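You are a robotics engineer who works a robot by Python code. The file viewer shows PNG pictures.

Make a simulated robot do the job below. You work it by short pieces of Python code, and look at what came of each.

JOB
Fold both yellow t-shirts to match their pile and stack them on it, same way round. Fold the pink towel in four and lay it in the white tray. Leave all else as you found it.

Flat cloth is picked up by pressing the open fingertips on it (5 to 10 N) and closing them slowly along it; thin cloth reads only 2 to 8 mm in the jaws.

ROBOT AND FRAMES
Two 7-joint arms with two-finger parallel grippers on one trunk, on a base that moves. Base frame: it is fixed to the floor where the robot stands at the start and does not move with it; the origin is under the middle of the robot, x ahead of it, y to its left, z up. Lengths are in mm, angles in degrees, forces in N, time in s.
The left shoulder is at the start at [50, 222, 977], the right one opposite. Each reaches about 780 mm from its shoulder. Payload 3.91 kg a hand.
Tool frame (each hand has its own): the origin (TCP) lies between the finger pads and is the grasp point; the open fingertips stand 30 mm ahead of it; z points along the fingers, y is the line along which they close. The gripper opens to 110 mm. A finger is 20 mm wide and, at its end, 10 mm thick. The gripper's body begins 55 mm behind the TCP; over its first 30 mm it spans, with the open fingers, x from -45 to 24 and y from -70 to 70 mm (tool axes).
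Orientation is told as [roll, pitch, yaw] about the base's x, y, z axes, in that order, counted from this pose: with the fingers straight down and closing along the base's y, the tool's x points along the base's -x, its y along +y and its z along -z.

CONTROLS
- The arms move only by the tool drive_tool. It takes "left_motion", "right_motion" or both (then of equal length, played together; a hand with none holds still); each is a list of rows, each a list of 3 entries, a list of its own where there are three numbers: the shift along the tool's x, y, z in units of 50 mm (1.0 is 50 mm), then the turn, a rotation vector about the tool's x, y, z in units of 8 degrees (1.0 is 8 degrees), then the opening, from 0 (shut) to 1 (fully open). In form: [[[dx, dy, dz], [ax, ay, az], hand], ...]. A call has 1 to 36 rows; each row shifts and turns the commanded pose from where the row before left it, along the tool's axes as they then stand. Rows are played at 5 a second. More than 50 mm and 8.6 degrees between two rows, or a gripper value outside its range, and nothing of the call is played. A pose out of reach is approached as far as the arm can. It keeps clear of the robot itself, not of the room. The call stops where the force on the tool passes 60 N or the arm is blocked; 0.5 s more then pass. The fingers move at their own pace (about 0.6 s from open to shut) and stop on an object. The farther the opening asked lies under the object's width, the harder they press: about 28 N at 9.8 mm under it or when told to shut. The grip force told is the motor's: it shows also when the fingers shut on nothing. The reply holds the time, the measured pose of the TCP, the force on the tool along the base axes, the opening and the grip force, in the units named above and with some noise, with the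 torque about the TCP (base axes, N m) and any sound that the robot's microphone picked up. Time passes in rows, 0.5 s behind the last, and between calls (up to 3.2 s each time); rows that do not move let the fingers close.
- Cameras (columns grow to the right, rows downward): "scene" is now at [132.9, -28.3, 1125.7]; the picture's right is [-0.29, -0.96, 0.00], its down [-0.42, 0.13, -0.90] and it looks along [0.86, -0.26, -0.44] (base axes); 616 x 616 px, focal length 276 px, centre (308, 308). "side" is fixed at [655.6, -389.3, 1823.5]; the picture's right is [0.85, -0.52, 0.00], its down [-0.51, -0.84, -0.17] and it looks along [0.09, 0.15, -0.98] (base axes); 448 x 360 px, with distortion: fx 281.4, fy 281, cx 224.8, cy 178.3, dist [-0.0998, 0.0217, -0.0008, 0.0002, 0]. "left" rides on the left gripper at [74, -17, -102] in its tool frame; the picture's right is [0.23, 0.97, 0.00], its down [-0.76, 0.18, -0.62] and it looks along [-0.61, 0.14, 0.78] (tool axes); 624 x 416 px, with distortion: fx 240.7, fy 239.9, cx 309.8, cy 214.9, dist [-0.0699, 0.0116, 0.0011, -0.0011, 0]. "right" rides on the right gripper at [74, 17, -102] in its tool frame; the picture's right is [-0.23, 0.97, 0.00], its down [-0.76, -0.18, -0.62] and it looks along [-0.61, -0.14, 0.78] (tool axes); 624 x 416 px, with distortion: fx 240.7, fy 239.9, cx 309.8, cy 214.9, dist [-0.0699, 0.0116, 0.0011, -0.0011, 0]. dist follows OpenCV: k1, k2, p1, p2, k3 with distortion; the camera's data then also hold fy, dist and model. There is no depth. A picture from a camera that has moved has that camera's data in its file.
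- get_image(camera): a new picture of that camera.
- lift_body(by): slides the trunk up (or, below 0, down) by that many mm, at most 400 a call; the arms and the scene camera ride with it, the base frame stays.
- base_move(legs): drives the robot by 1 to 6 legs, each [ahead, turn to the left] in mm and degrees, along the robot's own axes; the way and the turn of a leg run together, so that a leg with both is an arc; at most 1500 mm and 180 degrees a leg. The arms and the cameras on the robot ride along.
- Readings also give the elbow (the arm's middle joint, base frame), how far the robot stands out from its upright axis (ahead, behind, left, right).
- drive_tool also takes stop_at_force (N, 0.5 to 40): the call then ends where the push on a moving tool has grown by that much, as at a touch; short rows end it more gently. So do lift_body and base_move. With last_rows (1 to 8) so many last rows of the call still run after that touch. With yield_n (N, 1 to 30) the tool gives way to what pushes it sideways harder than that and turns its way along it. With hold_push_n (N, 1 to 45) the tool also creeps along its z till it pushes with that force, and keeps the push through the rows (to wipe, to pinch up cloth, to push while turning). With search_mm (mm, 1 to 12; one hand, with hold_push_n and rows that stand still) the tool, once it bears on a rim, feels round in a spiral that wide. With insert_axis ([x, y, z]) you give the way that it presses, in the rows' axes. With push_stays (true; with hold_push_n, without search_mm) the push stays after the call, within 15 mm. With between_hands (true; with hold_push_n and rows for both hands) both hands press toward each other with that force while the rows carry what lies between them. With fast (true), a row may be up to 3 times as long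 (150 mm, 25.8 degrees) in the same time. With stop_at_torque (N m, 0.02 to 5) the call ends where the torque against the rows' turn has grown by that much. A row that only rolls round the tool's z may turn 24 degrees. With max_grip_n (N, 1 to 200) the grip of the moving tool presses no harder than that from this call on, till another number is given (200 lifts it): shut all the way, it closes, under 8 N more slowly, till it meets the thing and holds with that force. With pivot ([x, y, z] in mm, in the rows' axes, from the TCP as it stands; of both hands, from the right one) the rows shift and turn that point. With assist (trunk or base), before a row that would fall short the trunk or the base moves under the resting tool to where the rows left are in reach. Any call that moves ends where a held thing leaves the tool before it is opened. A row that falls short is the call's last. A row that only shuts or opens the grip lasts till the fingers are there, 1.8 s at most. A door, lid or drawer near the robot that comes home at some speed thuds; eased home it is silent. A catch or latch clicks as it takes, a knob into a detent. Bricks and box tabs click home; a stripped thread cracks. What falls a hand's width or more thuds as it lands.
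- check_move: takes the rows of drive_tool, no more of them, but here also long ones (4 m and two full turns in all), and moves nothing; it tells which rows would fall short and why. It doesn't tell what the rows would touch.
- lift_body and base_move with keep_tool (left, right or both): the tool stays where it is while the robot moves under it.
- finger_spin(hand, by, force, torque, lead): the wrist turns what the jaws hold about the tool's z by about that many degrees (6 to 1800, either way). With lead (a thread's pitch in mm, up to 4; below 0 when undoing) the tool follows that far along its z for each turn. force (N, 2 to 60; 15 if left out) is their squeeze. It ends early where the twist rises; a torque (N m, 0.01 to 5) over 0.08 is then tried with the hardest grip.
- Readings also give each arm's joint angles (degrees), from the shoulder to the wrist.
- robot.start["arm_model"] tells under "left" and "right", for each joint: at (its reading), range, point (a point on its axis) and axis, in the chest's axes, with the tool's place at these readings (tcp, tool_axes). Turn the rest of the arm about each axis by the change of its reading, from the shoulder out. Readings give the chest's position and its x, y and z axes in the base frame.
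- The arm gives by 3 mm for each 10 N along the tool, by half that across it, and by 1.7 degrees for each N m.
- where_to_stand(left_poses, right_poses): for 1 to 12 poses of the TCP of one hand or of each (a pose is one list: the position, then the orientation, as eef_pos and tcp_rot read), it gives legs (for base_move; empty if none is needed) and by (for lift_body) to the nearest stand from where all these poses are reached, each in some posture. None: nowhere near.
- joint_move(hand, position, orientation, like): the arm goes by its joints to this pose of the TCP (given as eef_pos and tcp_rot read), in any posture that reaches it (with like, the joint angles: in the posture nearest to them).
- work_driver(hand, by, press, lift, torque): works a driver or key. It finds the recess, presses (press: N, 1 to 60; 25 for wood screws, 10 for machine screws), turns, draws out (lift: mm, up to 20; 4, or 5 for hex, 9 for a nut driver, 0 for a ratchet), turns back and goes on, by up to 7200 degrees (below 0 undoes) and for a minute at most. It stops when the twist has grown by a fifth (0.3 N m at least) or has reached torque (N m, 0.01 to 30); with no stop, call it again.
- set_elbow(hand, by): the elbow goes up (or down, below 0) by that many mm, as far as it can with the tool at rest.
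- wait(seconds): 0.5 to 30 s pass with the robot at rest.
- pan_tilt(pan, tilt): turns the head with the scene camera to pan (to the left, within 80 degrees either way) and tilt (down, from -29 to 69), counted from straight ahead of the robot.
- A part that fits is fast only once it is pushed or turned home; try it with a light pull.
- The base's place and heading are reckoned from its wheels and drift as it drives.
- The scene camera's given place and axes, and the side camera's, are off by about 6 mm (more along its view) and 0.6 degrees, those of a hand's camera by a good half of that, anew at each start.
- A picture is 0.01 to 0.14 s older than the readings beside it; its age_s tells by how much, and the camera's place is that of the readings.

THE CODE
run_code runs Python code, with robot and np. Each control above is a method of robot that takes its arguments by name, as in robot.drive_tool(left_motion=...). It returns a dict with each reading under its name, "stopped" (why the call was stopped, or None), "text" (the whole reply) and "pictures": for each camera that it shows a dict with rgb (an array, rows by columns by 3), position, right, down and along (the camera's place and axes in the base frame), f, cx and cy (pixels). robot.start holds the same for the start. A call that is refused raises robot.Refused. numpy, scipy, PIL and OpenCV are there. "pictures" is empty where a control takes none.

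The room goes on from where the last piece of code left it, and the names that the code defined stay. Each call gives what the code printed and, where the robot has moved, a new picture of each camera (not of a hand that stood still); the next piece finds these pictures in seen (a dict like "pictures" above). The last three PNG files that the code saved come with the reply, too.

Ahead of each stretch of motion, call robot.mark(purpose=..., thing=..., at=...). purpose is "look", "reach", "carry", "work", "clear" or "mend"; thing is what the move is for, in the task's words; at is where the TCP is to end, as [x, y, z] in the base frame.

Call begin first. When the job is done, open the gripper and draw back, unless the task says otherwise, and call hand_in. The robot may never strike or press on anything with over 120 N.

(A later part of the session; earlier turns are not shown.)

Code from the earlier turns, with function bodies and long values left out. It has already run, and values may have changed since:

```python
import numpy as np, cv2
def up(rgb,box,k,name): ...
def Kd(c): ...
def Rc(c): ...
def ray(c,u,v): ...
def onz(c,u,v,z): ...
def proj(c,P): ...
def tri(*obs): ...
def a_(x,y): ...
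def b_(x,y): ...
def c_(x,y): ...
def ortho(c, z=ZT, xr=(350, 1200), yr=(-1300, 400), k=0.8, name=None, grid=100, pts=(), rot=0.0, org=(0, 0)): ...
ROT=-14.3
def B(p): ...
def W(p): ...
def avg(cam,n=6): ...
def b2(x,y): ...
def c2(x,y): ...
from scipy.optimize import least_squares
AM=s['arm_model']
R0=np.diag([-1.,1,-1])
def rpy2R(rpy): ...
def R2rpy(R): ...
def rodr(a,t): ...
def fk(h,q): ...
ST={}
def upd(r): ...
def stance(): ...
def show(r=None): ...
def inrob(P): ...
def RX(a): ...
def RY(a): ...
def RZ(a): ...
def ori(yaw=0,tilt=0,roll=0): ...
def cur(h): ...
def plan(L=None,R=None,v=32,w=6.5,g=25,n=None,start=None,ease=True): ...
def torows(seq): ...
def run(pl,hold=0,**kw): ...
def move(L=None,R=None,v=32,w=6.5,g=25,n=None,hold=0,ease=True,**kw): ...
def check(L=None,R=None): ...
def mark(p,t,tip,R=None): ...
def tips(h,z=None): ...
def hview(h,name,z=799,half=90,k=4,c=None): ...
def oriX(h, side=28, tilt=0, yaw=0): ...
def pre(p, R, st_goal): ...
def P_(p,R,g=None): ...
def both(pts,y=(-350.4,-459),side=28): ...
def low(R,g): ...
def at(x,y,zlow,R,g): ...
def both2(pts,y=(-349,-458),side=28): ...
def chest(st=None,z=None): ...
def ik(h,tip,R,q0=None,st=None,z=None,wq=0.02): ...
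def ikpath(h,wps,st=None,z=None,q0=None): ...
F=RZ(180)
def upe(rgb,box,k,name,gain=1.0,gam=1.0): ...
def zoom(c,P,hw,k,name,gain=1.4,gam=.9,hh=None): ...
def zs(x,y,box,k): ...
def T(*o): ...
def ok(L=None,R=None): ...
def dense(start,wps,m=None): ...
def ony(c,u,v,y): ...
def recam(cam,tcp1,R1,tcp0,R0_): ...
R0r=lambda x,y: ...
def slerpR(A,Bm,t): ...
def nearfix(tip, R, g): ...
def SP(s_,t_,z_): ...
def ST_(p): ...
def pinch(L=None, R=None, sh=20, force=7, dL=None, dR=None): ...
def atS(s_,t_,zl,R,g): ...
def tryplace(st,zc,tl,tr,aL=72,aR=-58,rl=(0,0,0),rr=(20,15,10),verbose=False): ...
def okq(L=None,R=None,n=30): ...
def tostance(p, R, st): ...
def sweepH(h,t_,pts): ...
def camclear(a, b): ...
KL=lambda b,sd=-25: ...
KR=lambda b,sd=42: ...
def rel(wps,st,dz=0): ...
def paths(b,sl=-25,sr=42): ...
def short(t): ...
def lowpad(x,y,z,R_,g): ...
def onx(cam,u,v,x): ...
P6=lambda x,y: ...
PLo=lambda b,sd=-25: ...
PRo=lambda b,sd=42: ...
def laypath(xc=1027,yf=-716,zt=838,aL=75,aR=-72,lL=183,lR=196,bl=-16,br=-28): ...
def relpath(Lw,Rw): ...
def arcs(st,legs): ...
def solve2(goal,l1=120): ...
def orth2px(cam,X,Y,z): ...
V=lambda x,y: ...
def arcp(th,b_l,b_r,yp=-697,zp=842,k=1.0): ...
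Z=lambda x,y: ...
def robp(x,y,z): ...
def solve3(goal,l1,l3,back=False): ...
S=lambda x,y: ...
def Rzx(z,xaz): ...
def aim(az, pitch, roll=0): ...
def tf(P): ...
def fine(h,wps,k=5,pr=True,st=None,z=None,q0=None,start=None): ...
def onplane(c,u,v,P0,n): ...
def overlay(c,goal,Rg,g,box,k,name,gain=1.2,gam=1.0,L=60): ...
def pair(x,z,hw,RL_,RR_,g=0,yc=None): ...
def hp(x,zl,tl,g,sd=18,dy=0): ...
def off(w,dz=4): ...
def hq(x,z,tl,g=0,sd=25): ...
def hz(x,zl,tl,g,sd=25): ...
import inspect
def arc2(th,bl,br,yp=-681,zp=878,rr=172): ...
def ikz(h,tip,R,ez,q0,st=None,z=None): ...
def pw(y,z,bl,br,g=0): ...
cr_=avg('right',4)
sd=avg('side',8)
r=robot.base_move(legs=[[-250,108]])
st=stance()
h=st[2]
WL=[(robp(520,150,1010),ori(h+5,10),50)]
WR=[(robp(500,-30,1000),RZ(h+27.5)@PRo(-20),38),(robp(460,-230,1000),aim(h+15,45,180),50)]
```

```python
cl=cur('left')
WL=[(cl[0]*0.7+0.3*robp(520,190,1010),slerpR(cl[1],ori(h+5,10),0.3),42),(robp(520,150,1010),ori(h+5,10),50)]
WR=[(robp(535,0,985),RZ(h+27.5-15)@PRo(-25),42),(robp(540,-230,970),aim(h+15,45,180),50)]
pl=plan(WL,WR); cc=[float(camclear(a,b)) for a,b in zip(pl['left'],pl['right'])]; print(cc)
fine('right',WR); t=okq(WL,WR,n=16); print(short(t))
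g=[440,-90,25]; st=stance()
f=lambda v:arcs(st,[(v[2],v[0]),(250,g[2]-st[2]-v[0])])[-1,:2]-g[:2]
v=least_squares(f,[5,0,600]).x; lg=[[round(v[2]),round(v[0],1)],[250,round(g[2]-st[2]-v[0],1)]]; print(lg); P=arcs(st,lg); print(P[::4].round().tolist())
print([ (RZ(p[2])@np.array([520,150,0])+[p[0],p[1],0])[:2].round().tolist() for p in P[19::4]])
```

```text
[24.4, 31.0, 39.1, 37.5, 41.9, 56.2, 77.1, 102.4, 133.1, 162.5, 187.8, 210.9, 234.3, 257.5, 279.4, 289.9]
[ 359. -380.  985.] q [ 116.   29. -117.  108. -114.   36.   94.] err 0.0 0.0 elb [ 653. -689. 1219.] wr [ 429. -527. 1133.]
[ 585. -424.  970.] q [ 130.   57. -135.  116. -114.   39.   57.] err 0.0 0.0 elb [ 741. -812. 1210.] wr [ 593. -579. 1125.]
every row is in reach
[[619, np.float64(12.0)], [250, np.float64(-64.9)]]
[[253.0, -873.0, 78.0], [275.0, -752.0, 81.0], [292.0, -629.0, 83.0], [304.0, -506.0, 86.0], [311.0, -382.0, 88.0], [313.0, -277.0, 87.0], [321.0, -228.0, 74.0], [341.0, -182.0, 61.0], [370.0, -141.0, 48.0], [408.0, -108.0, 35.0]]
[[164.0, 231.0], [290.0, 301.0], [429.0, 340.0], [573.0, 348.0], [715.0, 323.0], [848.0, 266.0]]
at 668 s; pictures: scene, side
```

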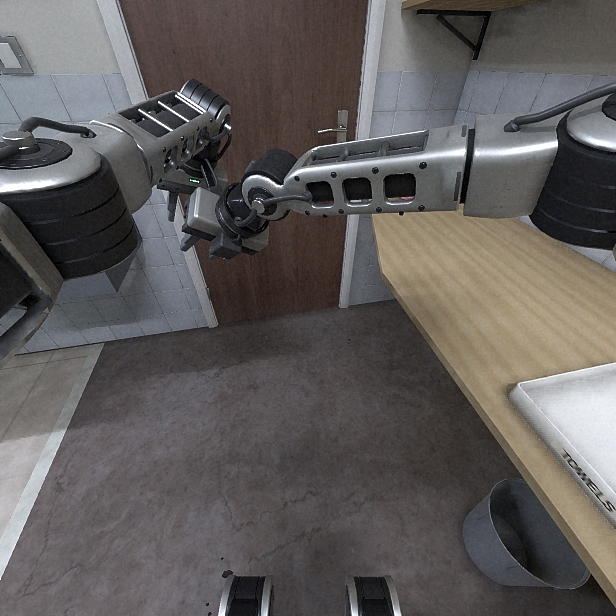

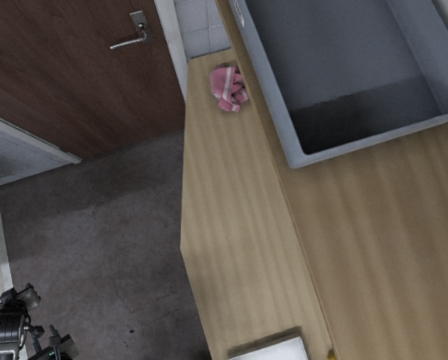

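```python
c=seen['scene']; print('door foot',B(onz(c,340,308,0)).round(),B(onz(c,217,325,0)).round(),'bench kink',B(onz(c,382,278,800)).round())
WL[-1]=(robp(515,120,1010),ori(h+8,10),50)
pl=plan(WL,WR); print(min(float(camclear(a,b)) for a,b in zip(pl['left'],pl['right'])))
g=[440,-125,26]
v=least_squares(f,[5,0,600]).x; lg=[[round(v[2]),round(float(v[0]),1)],[250,round(float(g[2]-st[2]-v[0]),1)]]; print(lg)
mark('reach','pink towel',[850,210,1010])
r=move(L=WL,R=WR)
if not r['stopped']:
    r=robot.base_move(legs=lg); upd(r); show(); print(r['stopped'])
```

```text
door foot [773. 509.   0.] [-22. 520.   0.] bench kink [ 594. -238.  800.]
24.4
[[583, 11.2], [250, -63.1]]
t 672.0 stop None stance [ 246.9 -903.6   77.9] chest z 1109.2
  left p [ 237.3 -379.3 1039.6] rpyB [-0.1 -9.9 86.2] F [-0.2  0.8  0.6] gap 49.8 gf 0.1 elb [ -21.6 -522.5 1154. ] q [  99.   28.  -81.   85.  -92.  100. -115.]
  right p [ 585.9 -444.9  991.3] rpyB [ -0.1  45.2 -87.3] F [ 0.4 -0.1  0.6] gap 50.0 gf 0.1 elb [ 750.3 -813.9 1184. ] q [ 121.   60. -125.  116. -115.   44.   54.]
  tip left [ 237.7 -374.2 1010. ] err [0.2 0.7 0. ] ang 0.3 rows 15
  tip right [ 584.9 -423.6  970.2] err [-0.1  0.2  0.2] ang 0.2 rows 15
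["left joints allow a turn about the tool's z of: [50.0, -290.0]", "right joints allow a turn about the tool's z of: [120.0, -230.0]", 'stops so far: 2']
t 678.2 stop None stance [ 433.2 -144.5   26.9] chest z 1109.2
  left p [ 834.5  193.1 1039.1] rpyB [ 0.  -9.9 35.2] F [ 1.1  1.4 -0.9] gap 49.8 gf 0.1 elb [ 561.  305. 1154.] q [  99.   28.  -81.   85.  -92.  100. -115.]
  right p [1003.7 -119.   991. ] rpyB [  -0.1   45.3 -138.3] F [-1.2 -2.5  1.2] gap 50.0 gf 0.2 elb [ 819.8 -479.4 1183. ] q [ 121.   60. -124.  116. -115.   44.   54.]
None
at 678 s; pictures: scene, right, left, side
```

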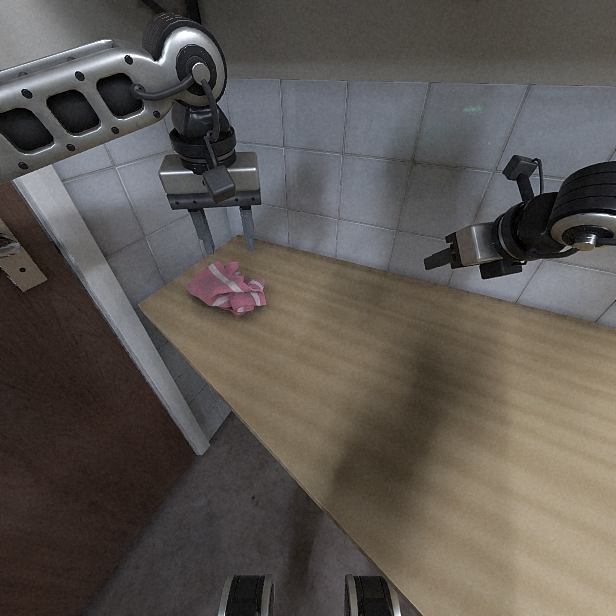

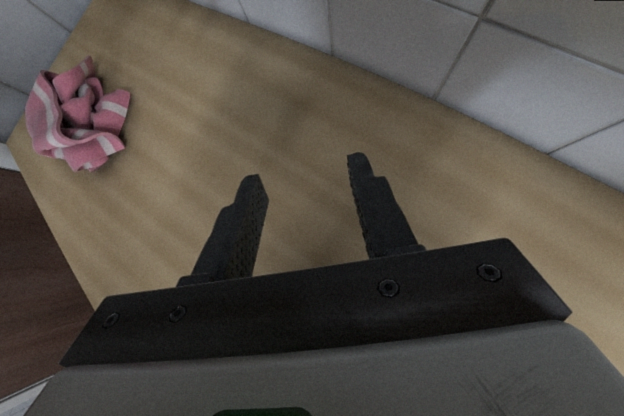

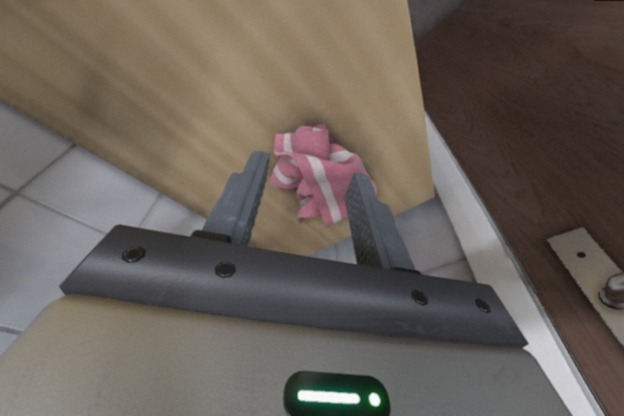

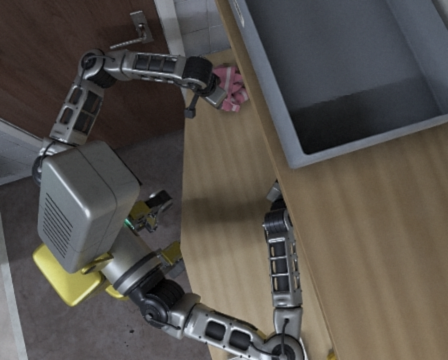

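```python
cs=avg('scene',10); cl_=avg('left',10); cr_=avg('right',10)
upe(cs['rgb'],(175,245,285,330),10,'a.png',1.2,1.0)
upe(cl_['rgb'],(255,110,395,240),8,'b.png',1.1,1.0)
upe(cr_['rgb'],(10,45,150,185),8,'c.png',1.4,1.0)
```

```text
at 678 s; pictures: a.png, b.png, c.png
```

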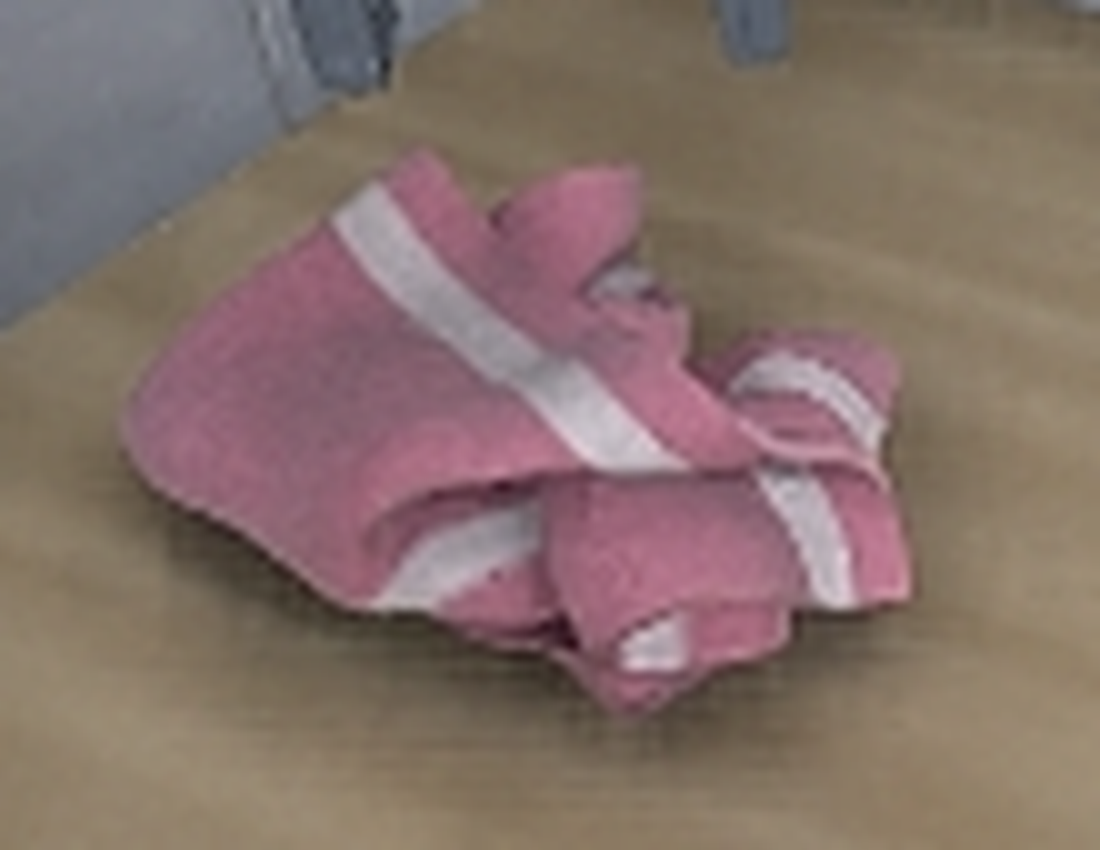

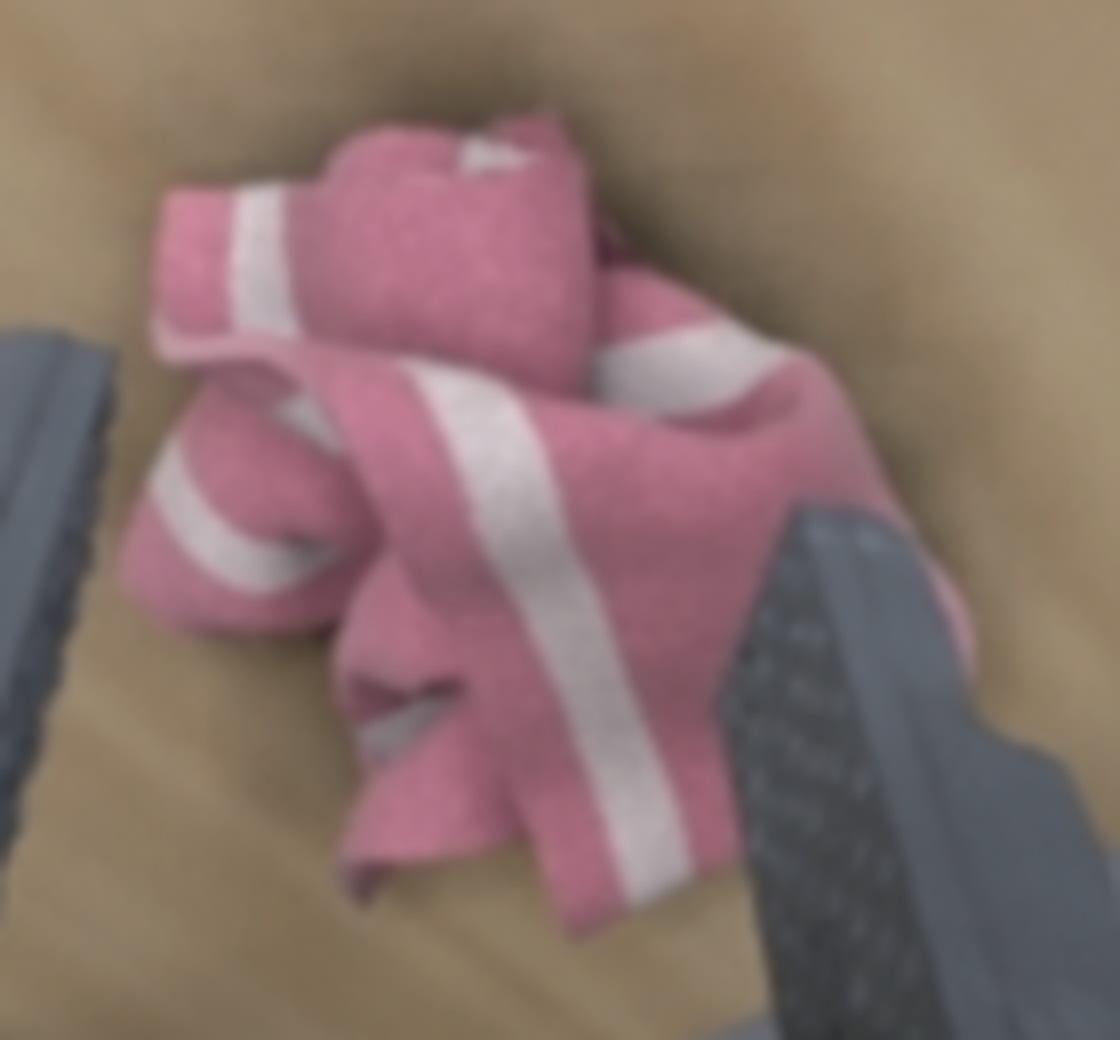

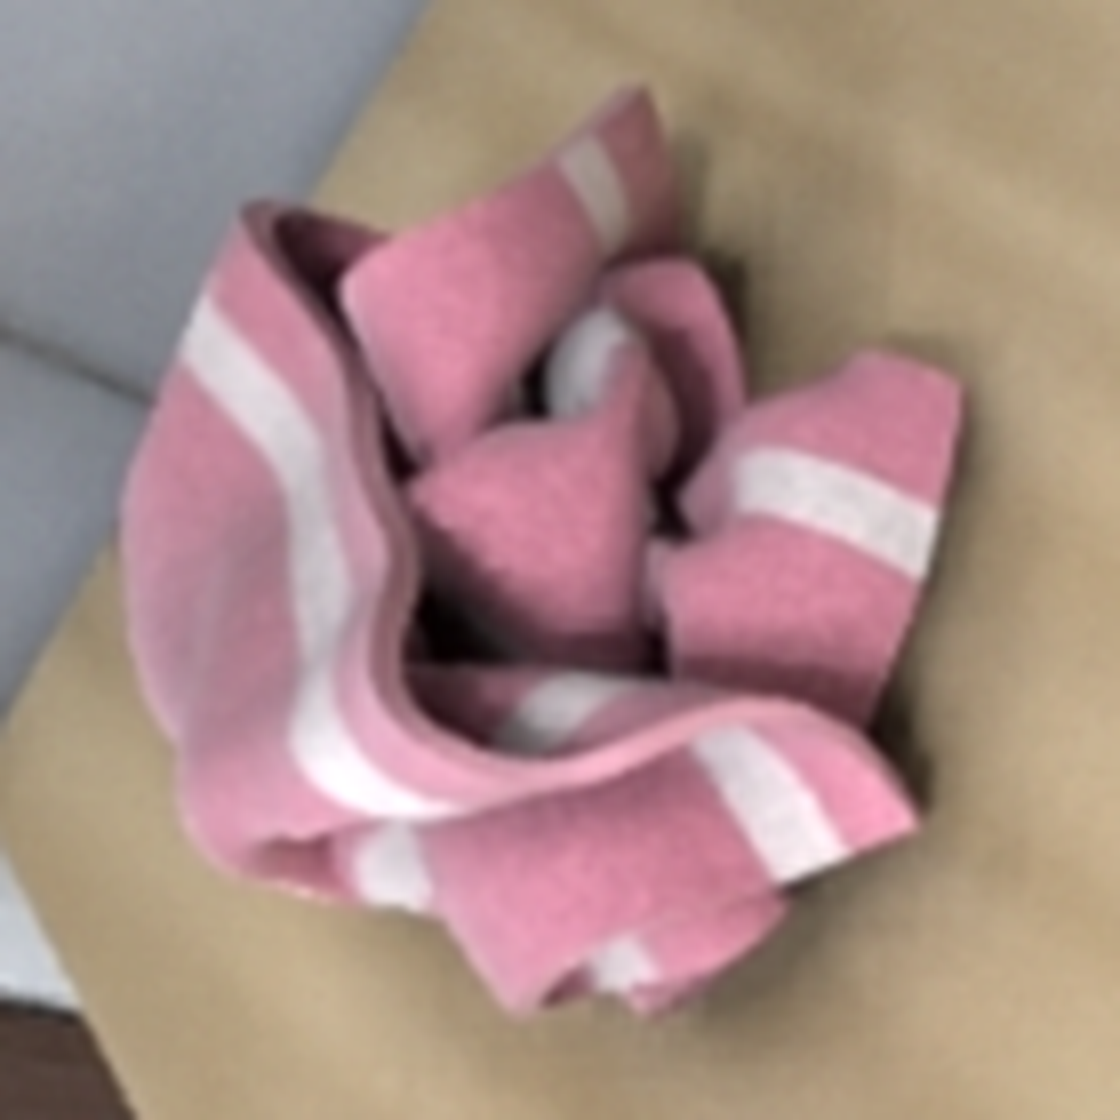

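```python
S=lambda u,v:(cs,175+u/10-.45,245+v/10-.45); Lc=lambda u,v:(cl_,255+u/8-.44,110+v/8-.44); Rr=lambda u,v:(cr_,10+u/8-.44,45+v/8-.44)
P0=T(S(909,599),Lc(166,189),Rr(917,826))
P1=T(S(856,607),Lc(236,188),Rr(846,852))
P2=T(S(812,607),Lc(286,185),Rr(778,884))
P3=T(S(885,485),Lc(155,335),Rr(830,720))
P4=T(S(805,475),Lc(232,333),Rr(755,728))
P5=T(S(630,714),Lc(548,110),Rr(650,1015))
P6=T(S(378,185),Lc(628,905),Rr(207,298))
P7=T(S(690,468),Lc(402,362),Rr(455,812))
P8=T(S(790,608),Lc(330,180),Rr(785,905))
```

```text
[933.5 218.7 813.3] [array([-0.8, -2.2]), array([ 0.4, -0. ]), array([3. , 2.6])]
[922.1 225.4 817.4] [array([-0.9, -2.3]), array([0.2, 0. ]), array([3.2, 2.8])]
[911.2 228.4 824.3] [array([-0.7, -2.2]), array([ 0.4, -0.2]), array([3. , 2.4])]
[945.5 230.4 832.8] [array([-0.6, -1.7]), array([ 0.3, -0.8]), array([2.1, 1.4])]
[935.1 241.5 836.3] [array([ 0.6, -0.7]), array([1. , 1.8]), array([1.5, 2.2])]
[871.4 250.7 815.8] [array([-0.9, -2.3]), array([0.3, 0.1]), array([3.2, 2.5])]
[950.7 373.4 870.9] [array([-0.3, -2. ]), array([ 0.5, -0.5]), array([3.2, 2.4])]
[900.1 247.5 866.2] [array([-1.4, -2.6]), array([-0.4, -0.7]), array([4. , 2.7])]
[907.8 233.  820.9] [array([-0.9, -0.8]), array([-0.8, -0.1]), array([1.3, 1. ])]
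at 678 s; pictures: none, as the robot has not moved
```

```python
print('far flap'); Q0=T(Lc(362,905),Rr(640,88)); Q1=T(S(636,172),Lc(342,865),Rr(342,290))
print('lobe'); T(S(898,365),Lc(122,570),Rr(960,385)); T(Lc(155,490),Rr(940,515)); T(Lc(182,432),Rr(922,578)); T(Lc(175,630),Rr(872,355))
print('top edge'); T(S(425,148),Lc(575,938),Rr(250,207)); T(S(742,420),Lc(305,375),Rr(560,778))
print('near'); T(S(620,655),Lc(525,160),Rr(590,965))
for c_ in (cs,cl_,cr_): print(B(c_['position']).round())
ortho(cr_,z=815,xr=(830,1130),yr=(170,470),k=3.2,name='a.png',rot=ROT,grid=50)
ortho(cl_,z=815,xr=(830,1130),yr=(170,470),k=3.2,name='b.png',rot=ROT,grid=50)
```

```text
far flap
[1031.   372.6  833.6] [array([-0.3,  1.5]), array([1.3, 2. ])]
[969.6 309.9 886.4] [array([-1. , -3.7]), array([ 0.6, -3.5]), array([3.4, 1.8])]
lobe
[1012.1  274.8  809.9] [array([-1., -2.]), array([-0.4,  0.6]), array([3.2, 3.7])]
[988.3 264.3 812.9] [array([-0.2,  1. ]), array([0.5, 1. ])]
[974.8 259.1 812.1] [array([-0.3,  1.6]), array([0.8, 1.6])]
[1008.3  289.4  822.3] [array([-0.3,  1.6]), array([1. , 1.9])]
top edge
[969.1 376.4 869.9] [array([-0.8, -1.9]), array([-0.4,  0.3]), array([3.7, 3.4])]
[915.3 241.5 864.1] [array([ 0.1, -0.1]), array([0.1, 0.2]), array([0.2, 0.2])]
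near
[876.3 252.4 828.6] [array([-0.1, -2.3]), array([1.1, 1.4]), array([3.6, 3.5])]
[ 546.  -89. 1232.]
[ 771.  128. 1127.]
[1000. -146. 1114.]
at 678 s; pictures: a.png, b.png
```

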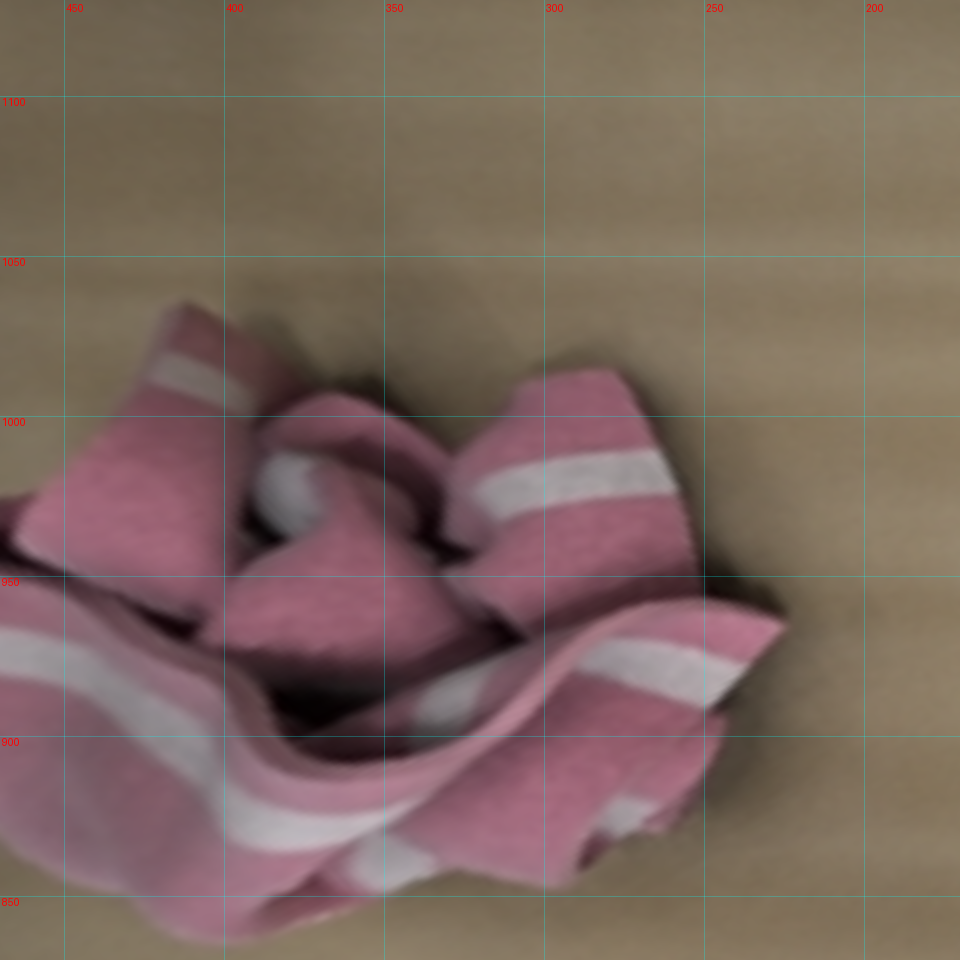

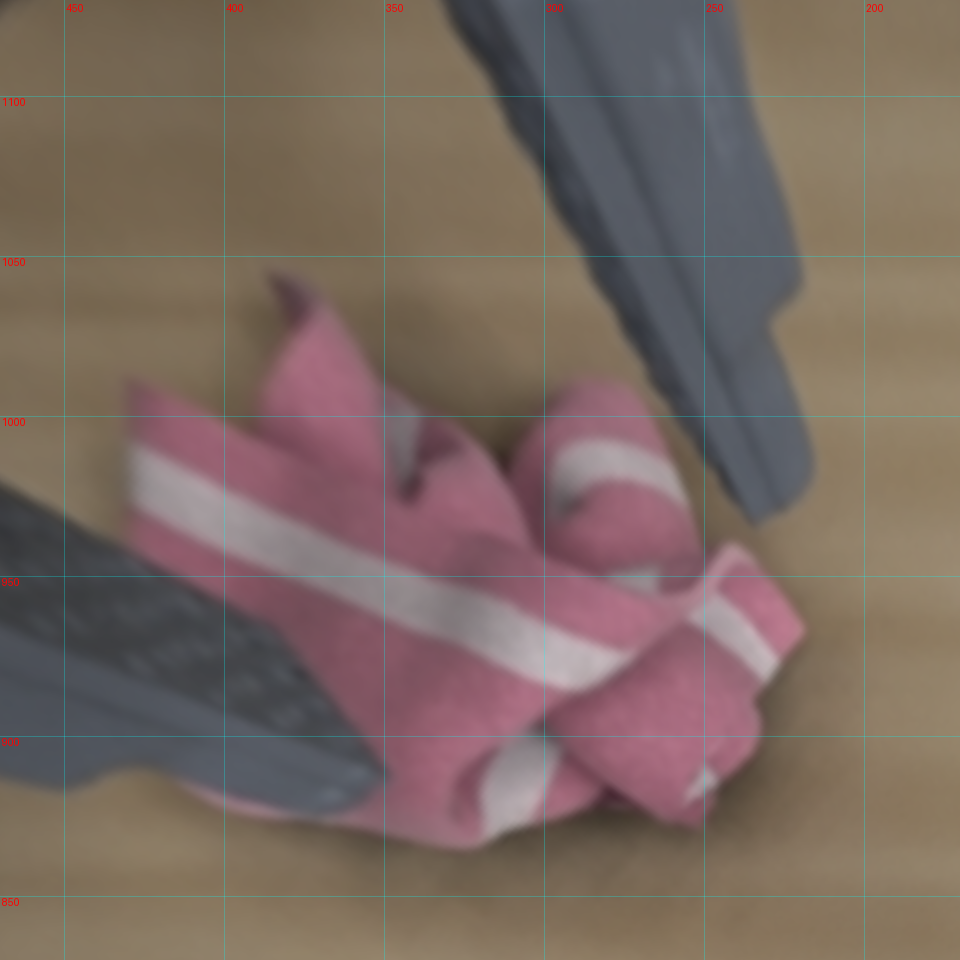

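```python
ed=np.array([B(onz(cs,u,v,800)) for u,v in ((139,305),(230,403),(320,501),(420,612))]); print(ed.round())
st2=arcs(stance(),[(15,-24)])[-1]; print(st2)
d=(ed[0]-ed[2])[:2]; d/=np.linalg.norm(d); print('edge dist',abs(np.cross(d,(st2[:2]-ed[2][:2]))))
# plane of far flap: vertical through Q0,Q1
e=(Q0-Q1); n=np.array([-e[1],e[0],0]); n/=np.linalg.norm(n); print('az',np.degrees(np.arctan2(e[1],e[0])))
for u,v in ((640,88),(675,225),(595,135),(560,160),(628,222),(603,250),(430,455),(520,380)):
    print((u,v),np.round(onplane(*Rr(u,v),Q0,n)))
for t in (5,15,25):
    R_=ori(46,t); q,e_,a,pts=ik('left',[1019,360,822],R_,st=st2); print(t,q.round(),round(e_,1),pts[3].round())
```

```text
[[ 804.  488.  800.]
 [ 701.  137.  800.]
 [ 643.  -58.  800.]
 [ 601. -193.  800.]]
[ 447.6 -140.6    2.9]
edge dist 163.6992879425347
az 45.599601334628616
(640, 88) [1033.  374.  836.]
(675, 225) [1012.  353.  829.]
(595, 135) [1019.  360.  845.]
(560, 160) [1010.  351.  853.]
(628, 222) [1007.  348.  839.]
(603, 250) [999. 340. 845.]
(430, 455) [952. 292. 877.]
(520, 380) [970. 311. 862.]
5 [  82.   31.  -84.   16.  -96.   79. -152.] 0.1 [ 741.  235. 1074.]
15 [  81.   46.  -88.   48. -103.   72. -132.] 0.0 [ 695.  295. 1074.]
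25 [  80.   52.  -91.   63. -113.   66. -119.] 0.0 [ 672.  315. 1075.]
at 678 s; pictures: none, as the robot has not moved
```

```python
nn=np.array([0.41,-0.84,-0.35]); nn/=np.linalg.norm(nn)
hh=np.array([0.895,0.447,0]); hh-=nn*(hh@nn); hh/=np.linalg.norm(hh); dn=np.cross(hh,nn); dn*=-np.sign(dn[2])
fz=dn*np.cos(np.radians(17))+hh*np.sin(np.radians(17)); fy=-nn; RG=np.stack([np.cross(fy,fz),fy,fz],1); print(RG.round(2))
G0=np.array([1012,365,831.]); tipG=G0+7*fz
mark('reach','pink towel',tipG,RG)
r=robot.base_move(legs=[[15,-23]]); upd(r); print(r['stopped'],stance())
WL=[(tipG-95*fz,RG,40)]
fine('left',WL+[(tipG,RG,40)]); t=okq(WL+[(tipG,RG,40)],n=16); print(short(t))
if t.startswith('every'):
    r=move(L=WL)
    cl2=avg('left',8); cs2=avg('scene',8)
    upe(cl2['rgb'],(200,40,420,260),5,'b.png',1.2,1.0)
```

```text
[[-0.9 -0.4  0.1]
 [-0.3  0.8  0.4]
 [-0.3  0.3 -0.9]]
None [ 448.4 -143.1    4.2]
[1002.  327.  910.] q [  92.   44.  -95.   64. -113.   88. -141.] err 0.0 0.0 elb [ 695.  291. 1117.] wr [ 977.  233. 1107.]
[1013.  368.  825.] q [  83.   41.  -96.   50. -114.   75. -146.] err 0.0 0.0 elb [ 705.  278. 1078.] wr [ 988.  274. 1022.]
every row is in reach
t 682.9 stop None stance [ 448.6 -143.1    4.2] chest z 1109.2
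  left p [999.  314.  936.5] rpyB [ 21.5 -15.7  20. ] F [-0.1  0.3  0.7] gap 40.7 gf 0.2 elb [ 695.2  288.7 1115. ] q [  92.   43.  -94.   63. -114.   89. -141.]
  right p [ 984.  -336.9  990.8] rpyB [  -0.1   45.2 -160.9] F [-1.8 -1.9  1.2] gap 50.0 gf 0.0 elb [ 675.8 -598.6 1183. ] q [ 121.   60. -124.  116. -115.   44.   54.]
  tip left [1002.3  326.9  909.6] err [ 0.3 -0.4 -0.3] ang 0.1 rows 12
["left joints allow a turn about the tool's z of: [30.0, -330.0]", 'stops so far: 2']
at 683 s; pictures: scene, right, left, side, b.png
```

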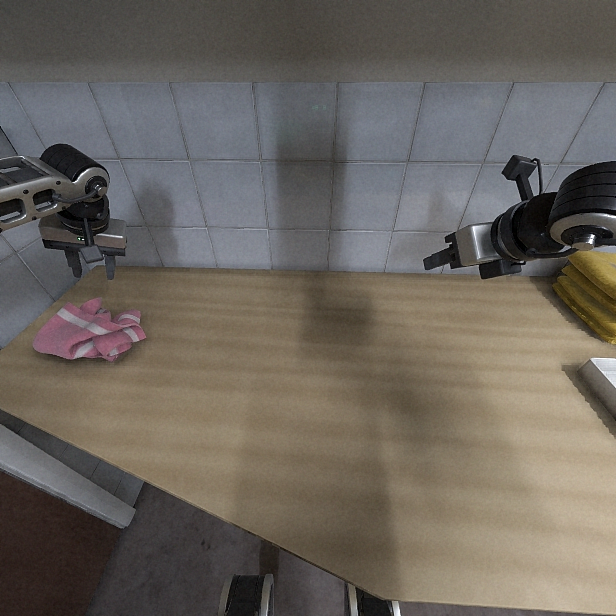

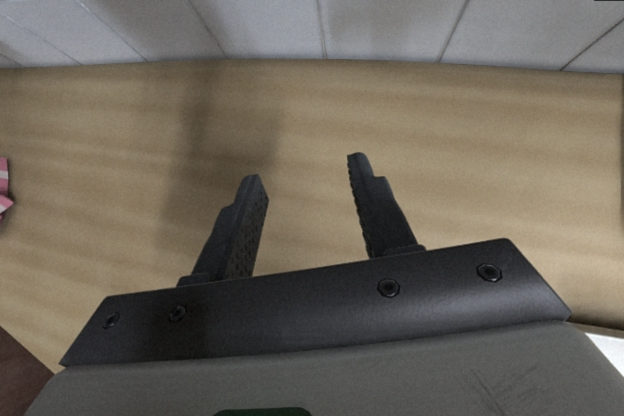

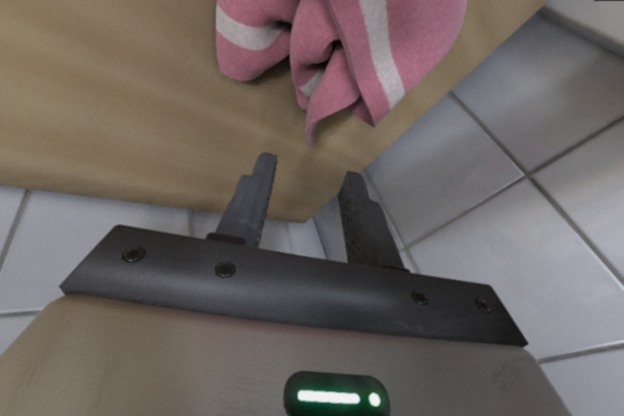

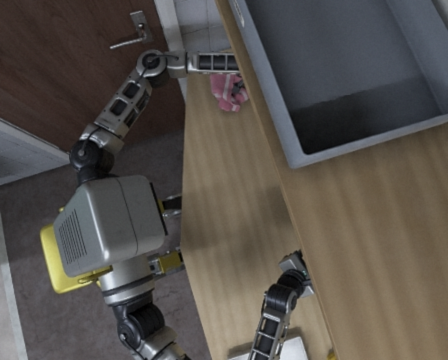

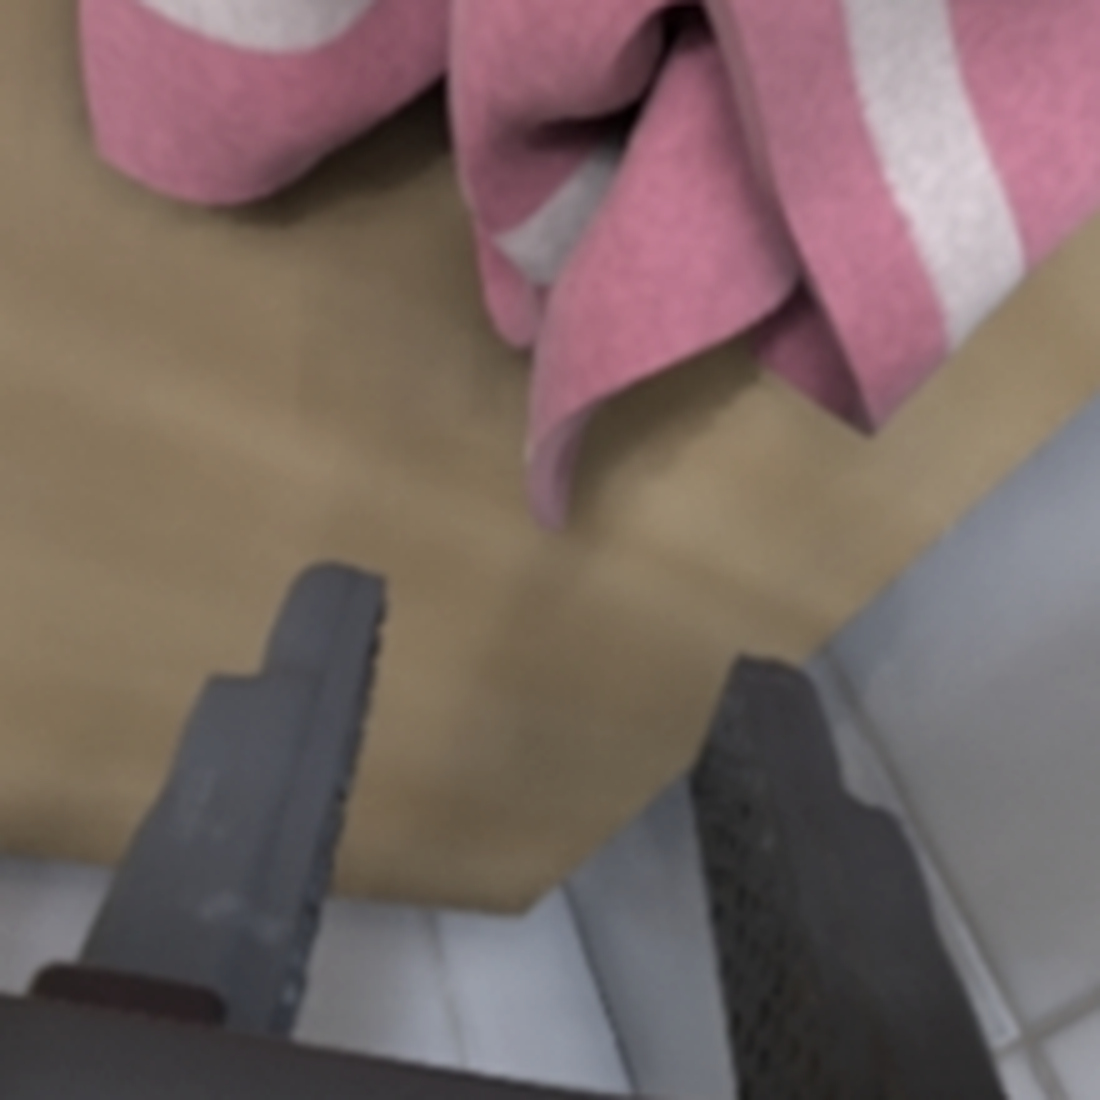

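```python
L2=lambda u,v:(cl2,200+u/5-.4,40+v/5-.4)
print(proj(cl2,W(np.array([Q0,[1012.1,274.8,809.9],[969.1,376.4,869.9],G0]))))
print(L2(552,530)[1:],L2(100,155)[1:],L2(872,434)[1:])
for (u,v),z in (((552,530),833.6),((100,155),809.9),((872,434),869.9)):
    print(B(onz(*L2(u,v),z)).round(1))
Qa=T(L2(552,530),Lc(362,905),Rr(640,88))
Qb=T(L2(520,348),Rr(690,262))
Qc=T(L2(560,420),Rr(560,160))
p,R_,g=cur('left')
for q_ in (Qa,Qb,Qc): print((RG.T@(q_-tipG)).round(1))
```

```text
[[303.4 149.2]
 [208.7  69.7]
 [367.3 127.3]
 [308.6 130.4]]
(310.0, 145.6) (219.6, 70.6) (374.0, 126.39999999999999)
[1024.5  376.   833.6]
[1009.   281.8  809.9]
[965.8 381.1 869.9]
[1029.6  375.7  832. ] [array([-3.9,  2.5]), array([1.4, 1.4]), array([0.8, 2.7])]
[1004.5  356.9  819.2] [array([-0.4,  3.6]), array([0.5, 2. ])]
[1005.2  356.7  845. ] [array([-0.8,  8. ]), array([1.4, 4.6])]
[-19.7   2.1  -1.3]
[12.7 -7.9 -0.8]
[  5.    0.7 -23.9]
at 683 s; pictures: none, as the robot has not moved
```

```python
tg=tipG+RG@np.array([-3,4,3.])
mark('reach','pink towel',tg,RG)
r=move(L=[(tg-45*fz,RG,32),(tg,RG,32)],v=22)
cl3=avg('left',3); upe(cl3['rgb'],(200,40,420,260),4,'b.png',1.2,1.0)
```

```text
t 685.1 stop None stance [ 448.6 -143.1    4.2] chest z 1109.2
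  left p [1010.1  361.7  852.2] rpyB [ 21.6 -15.8  20.1] F [1.6 0.7 1.6] gap 32.7 gf 0.1 elb [ 705.   274.6 1076. ] q [  83.   40.  -95.   47. -114.   75. -148.]
  right p [ 984.  -336.7  990.9] rpyB [  -0.1   45.2 -160.9] F [-1.7 -1.9  1.2] gap 50.0 gf 0.1 elb [ 675.8 -598.6 1183. ] q [ 121.   60. -124.  116. -115.   44.   54.]
  tip left [1013.4  374.7  825.4] err [-0.8  1.   1.1] ang 0.3 rows 6
["left joints allow a turn about the tool's z of: [20.0, -330.0]", 'stops so far: 2']
at 685 s; pictures: scene, left, side, b.png
```

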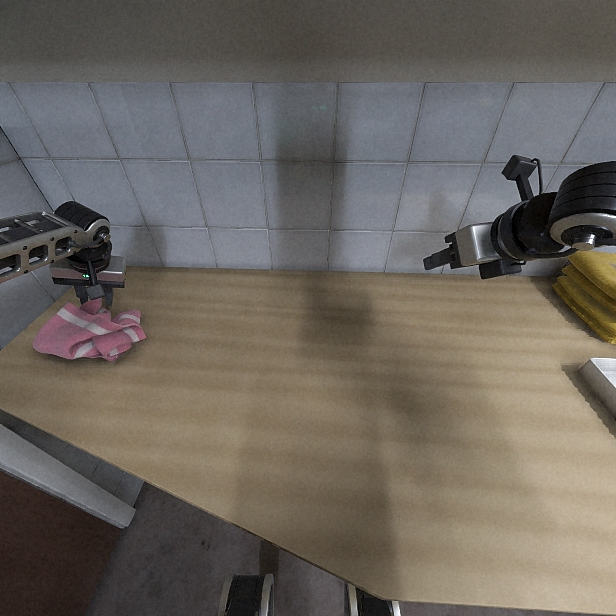

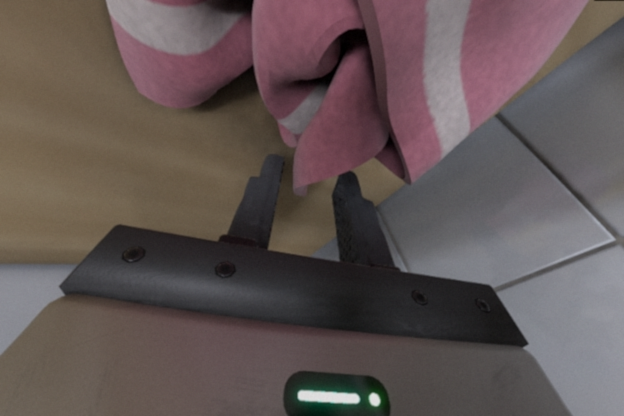

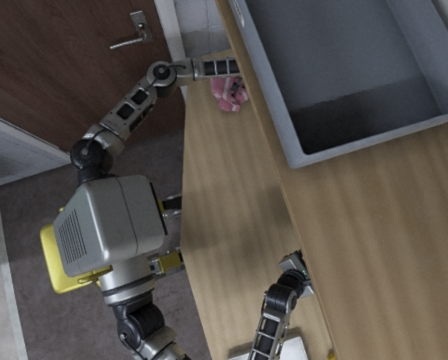

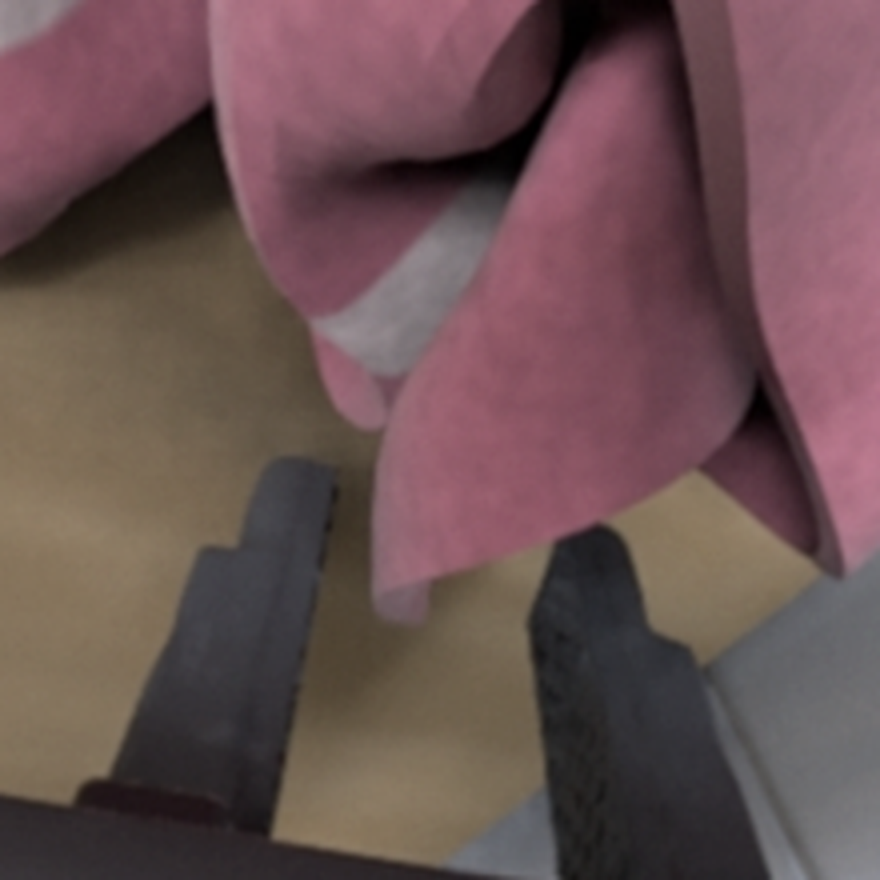

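```python
Qd=T(L2(552,530),(cl3,303.5,195.2)); Qe=T(L2(520,348),(cl3,200+372/4-.4,40+430/4-.4))
p,R_,g=cur('left'); print(tf(Qd),tf(Qe))
```

```text
[1029.5  383.5  824.9] [array([0.1, 0. ]), array([-0.1, -0. ])]
[1002.6  357.1  816.3] [array([0.2, 0.1]), array([-0.3, -0.1])]
[-17.3   0.6   6. ] [ 18.1 -13.5  -0.7]
at 685 s; pictures: none, as the robot has not moved
```

```python
tg2=p+8*fz
r=move(L=[(tg2,RG,30)],n=2)
r=move(L=[(tg2,RG,0)],n=3,hold=2,max_grip_n=200)
if ST['left_opening' if 'left_opening' in ST else [k for k in ST if k.startswith('left') and ('gap' in k or 'open' in k)][0]] is not None: pass
mark('carry','pink towel',[930,200,1060],RG)
r=move(L=[(tg2-50*fz,RG,0)],n=4)
cl3=avg('left',3); upe(cl3['rgb'],(200,40,420,260),4,'b.png',1.2,1.0)
```

```text
t 685.7 stop None stance [ 448.6 -143.1    4.2] chest z 1109.2
  left p [1011.9  364.6  845.2] rpyB [ 21.  -15.6  19.7] F [1.9 1.7 1.9] gap 29.6 gf 0.1 elb [ 706.7  272.  1072. ] q [  82.   39.  -95.   45. -114.   74. -150.]
  right p [ 984.1 -336.8  990.8] rpyB [  -0.1   45.2 -160.9] F [-1.7 -2.   1.2] gap 50.0 gf 0.0 elb [ 675.8 -598.6 1183. ] q [ 121.   60. -124.  116. -115.   44.   54.]
  tip left [1015.4  377.3  818.2] err [ 1.1 -0.8  0. ] ang 0.5 rows 2
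["left joints allow a turn about the tool's z of: [20.0, -330.0]", 'stops so far: 2']
t 686.8 stop None stance [ 448.6 -143.1    4.2] chest z 1109.2
  left p [1010.9  365.3  844.9] rpyB [ 21.5 -15.8  20.1] F [1.7 1.  0.6] gap 3.2 gf 23.0 elb [ 706.7  272.  1072. ] q [  82.   39.  -95.   45. -114.   74. -149.]
  right p [ 984.1 -336.8  990.8] rpyB [  -0.1   45.2 -160.9] F [-1.8 -1.9  1.2] gap 50.0 gf 0.1 elb [ 675.8 -598.6 1183. ] q [ 121.   60. -124.  116. -115.   44.   54.]
  tip left [1014.2  378.2  818. ] err [-0.   0.1 -0.1] ang 0.2 rows 5
['left_mean force: [1.94, 0.45, 0.62]', 'right_mean force: [-2.17, -1.45, 1.19]', "left joints allow a turn about the tool's z of: [20.0, -330.0]", 'stops so far: 2']
t 688.1 stop None stance [ 448.6 -143.1    4.2] chest z 1109.1
  left p [1004.4  343.3  889.6] rpyB [ 21.5 -15.8  20. ] F [ 0.7  1.3 -0.5] gap 3.2 gf 23.4 elb [ 697.  286. 1094.] q [  87.   42.  -95.   56. -115.   81. -144.]
  right p [ 984.1 -336.8  990.8] rpyB [  -0.1   45.2 -160.9] F [-1.8 -1.9  1.1] gap 50.0 gf 0.0 elb [ 675.8 -598.6 1183. ] q [ 121.   60. -124.  116. -115.   44.   54.]
  tip left [1007.8  356.3  862.7] err [-0.9 -0.4 -0.3] ang 0.2 rows 4
["left joints allow a turn about the tool's z of: [30.0, -330.0]", 'stops so far: 2']
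at 688 s; pictures: scene, left, side, b.png
```

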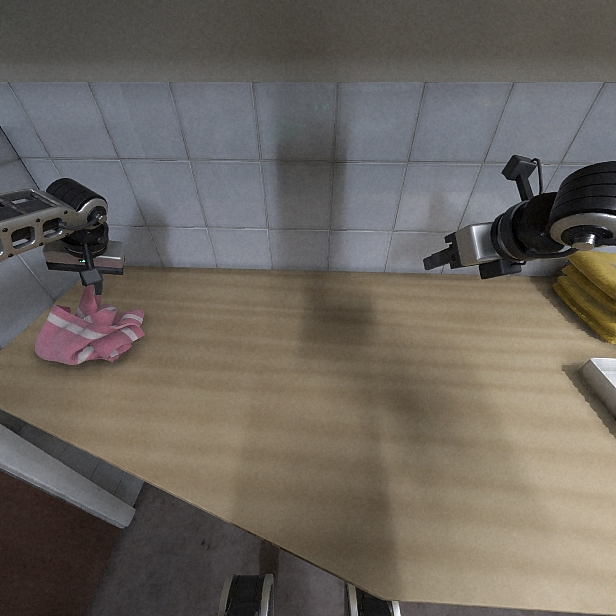

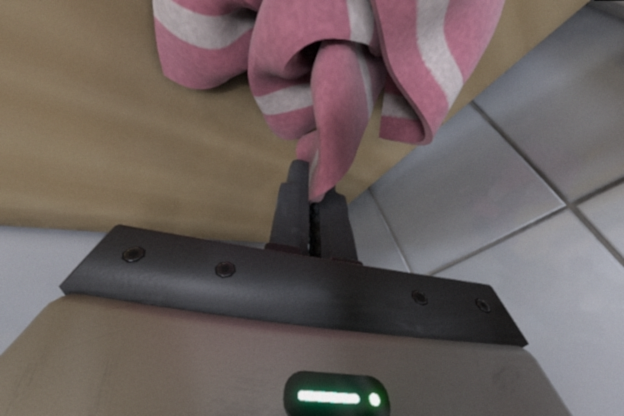

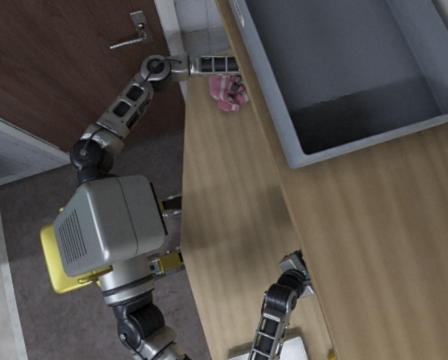

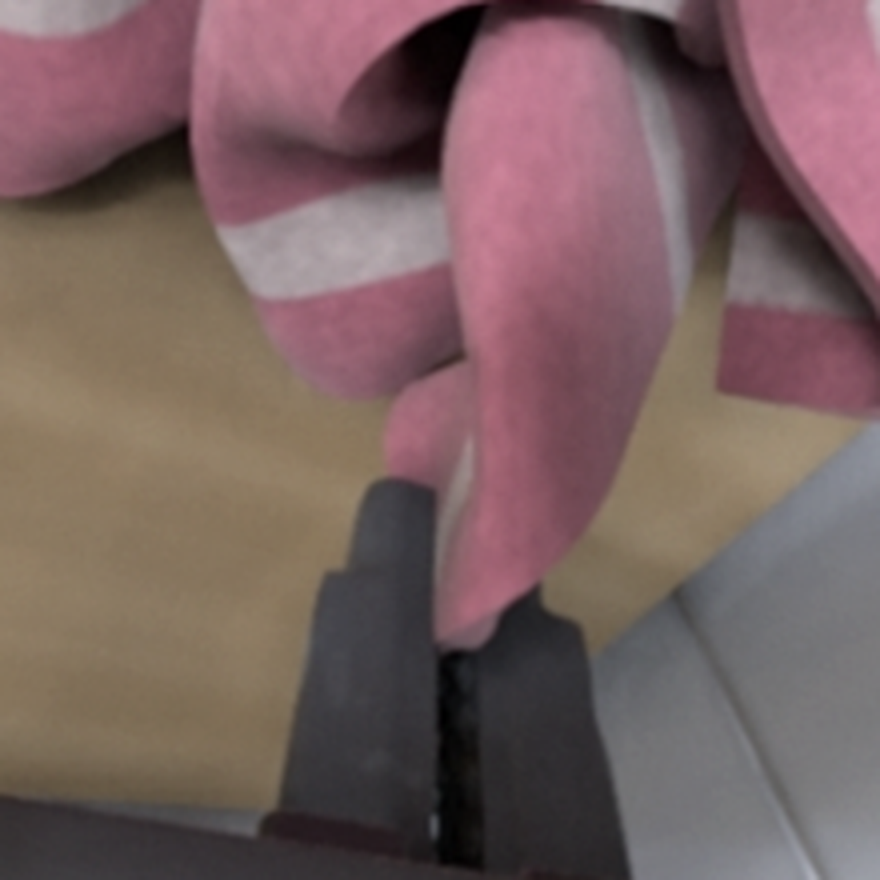

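```python
h=stance()[2]
WL=[([985,290,980],slerpR(RG,aim(h+5,55),0.7),0),(robp(470,220,1140),aim(h-20,35),0),(robp(440,50,1240),aim(h-42,18),0)]
fine('left',WL); t=okq(WL,n=24); print(short(t))
lg=solve3([45,-335,0],-120,-120,back=True); print(lg); print(arcs(stance(),lg)[::6].round().tolist())
```

```text
[985 290 980] q [  96.   62.  -86.   91. -110.   80. -141.] err 0.0 0.0 elb [ 620.  346. 1126.] wr [ 887.  245. 1171.]
[ 901.  111. 1140.] q [ 106.   72.  -72.  126.  -99.   69. -141.] err 0.0 0.0 elb [ 566.  366. 1146.] wr [ 728.  160. 1266.]
[ 884.  -61. 1240.] q [ 110.   52.  -67.  124. -102.   57. -135.] err 0.0 0.0 elb [ 648.  318. 1184.] wr [ 718.   67. 1308.]
every row is in reach
[[-120, 29.5], [-214, 0], [-120, -33.7]]
[[443.0, -144.0, 6.0], [407.0, -150.0, 15.0], [373.0, -162.0, 23.0], [341.0, -178.0, 32.0], [292.0, -211.0, 34.0], [238.0, -247.0, 34.0], [185.0, -283.0, 34.0], [143.0, -310.0, 29.0], [110.0, -324.0, 19.0], [75.0, -333.0, 8.0]]
at 688 s; pictures: scene, side
```

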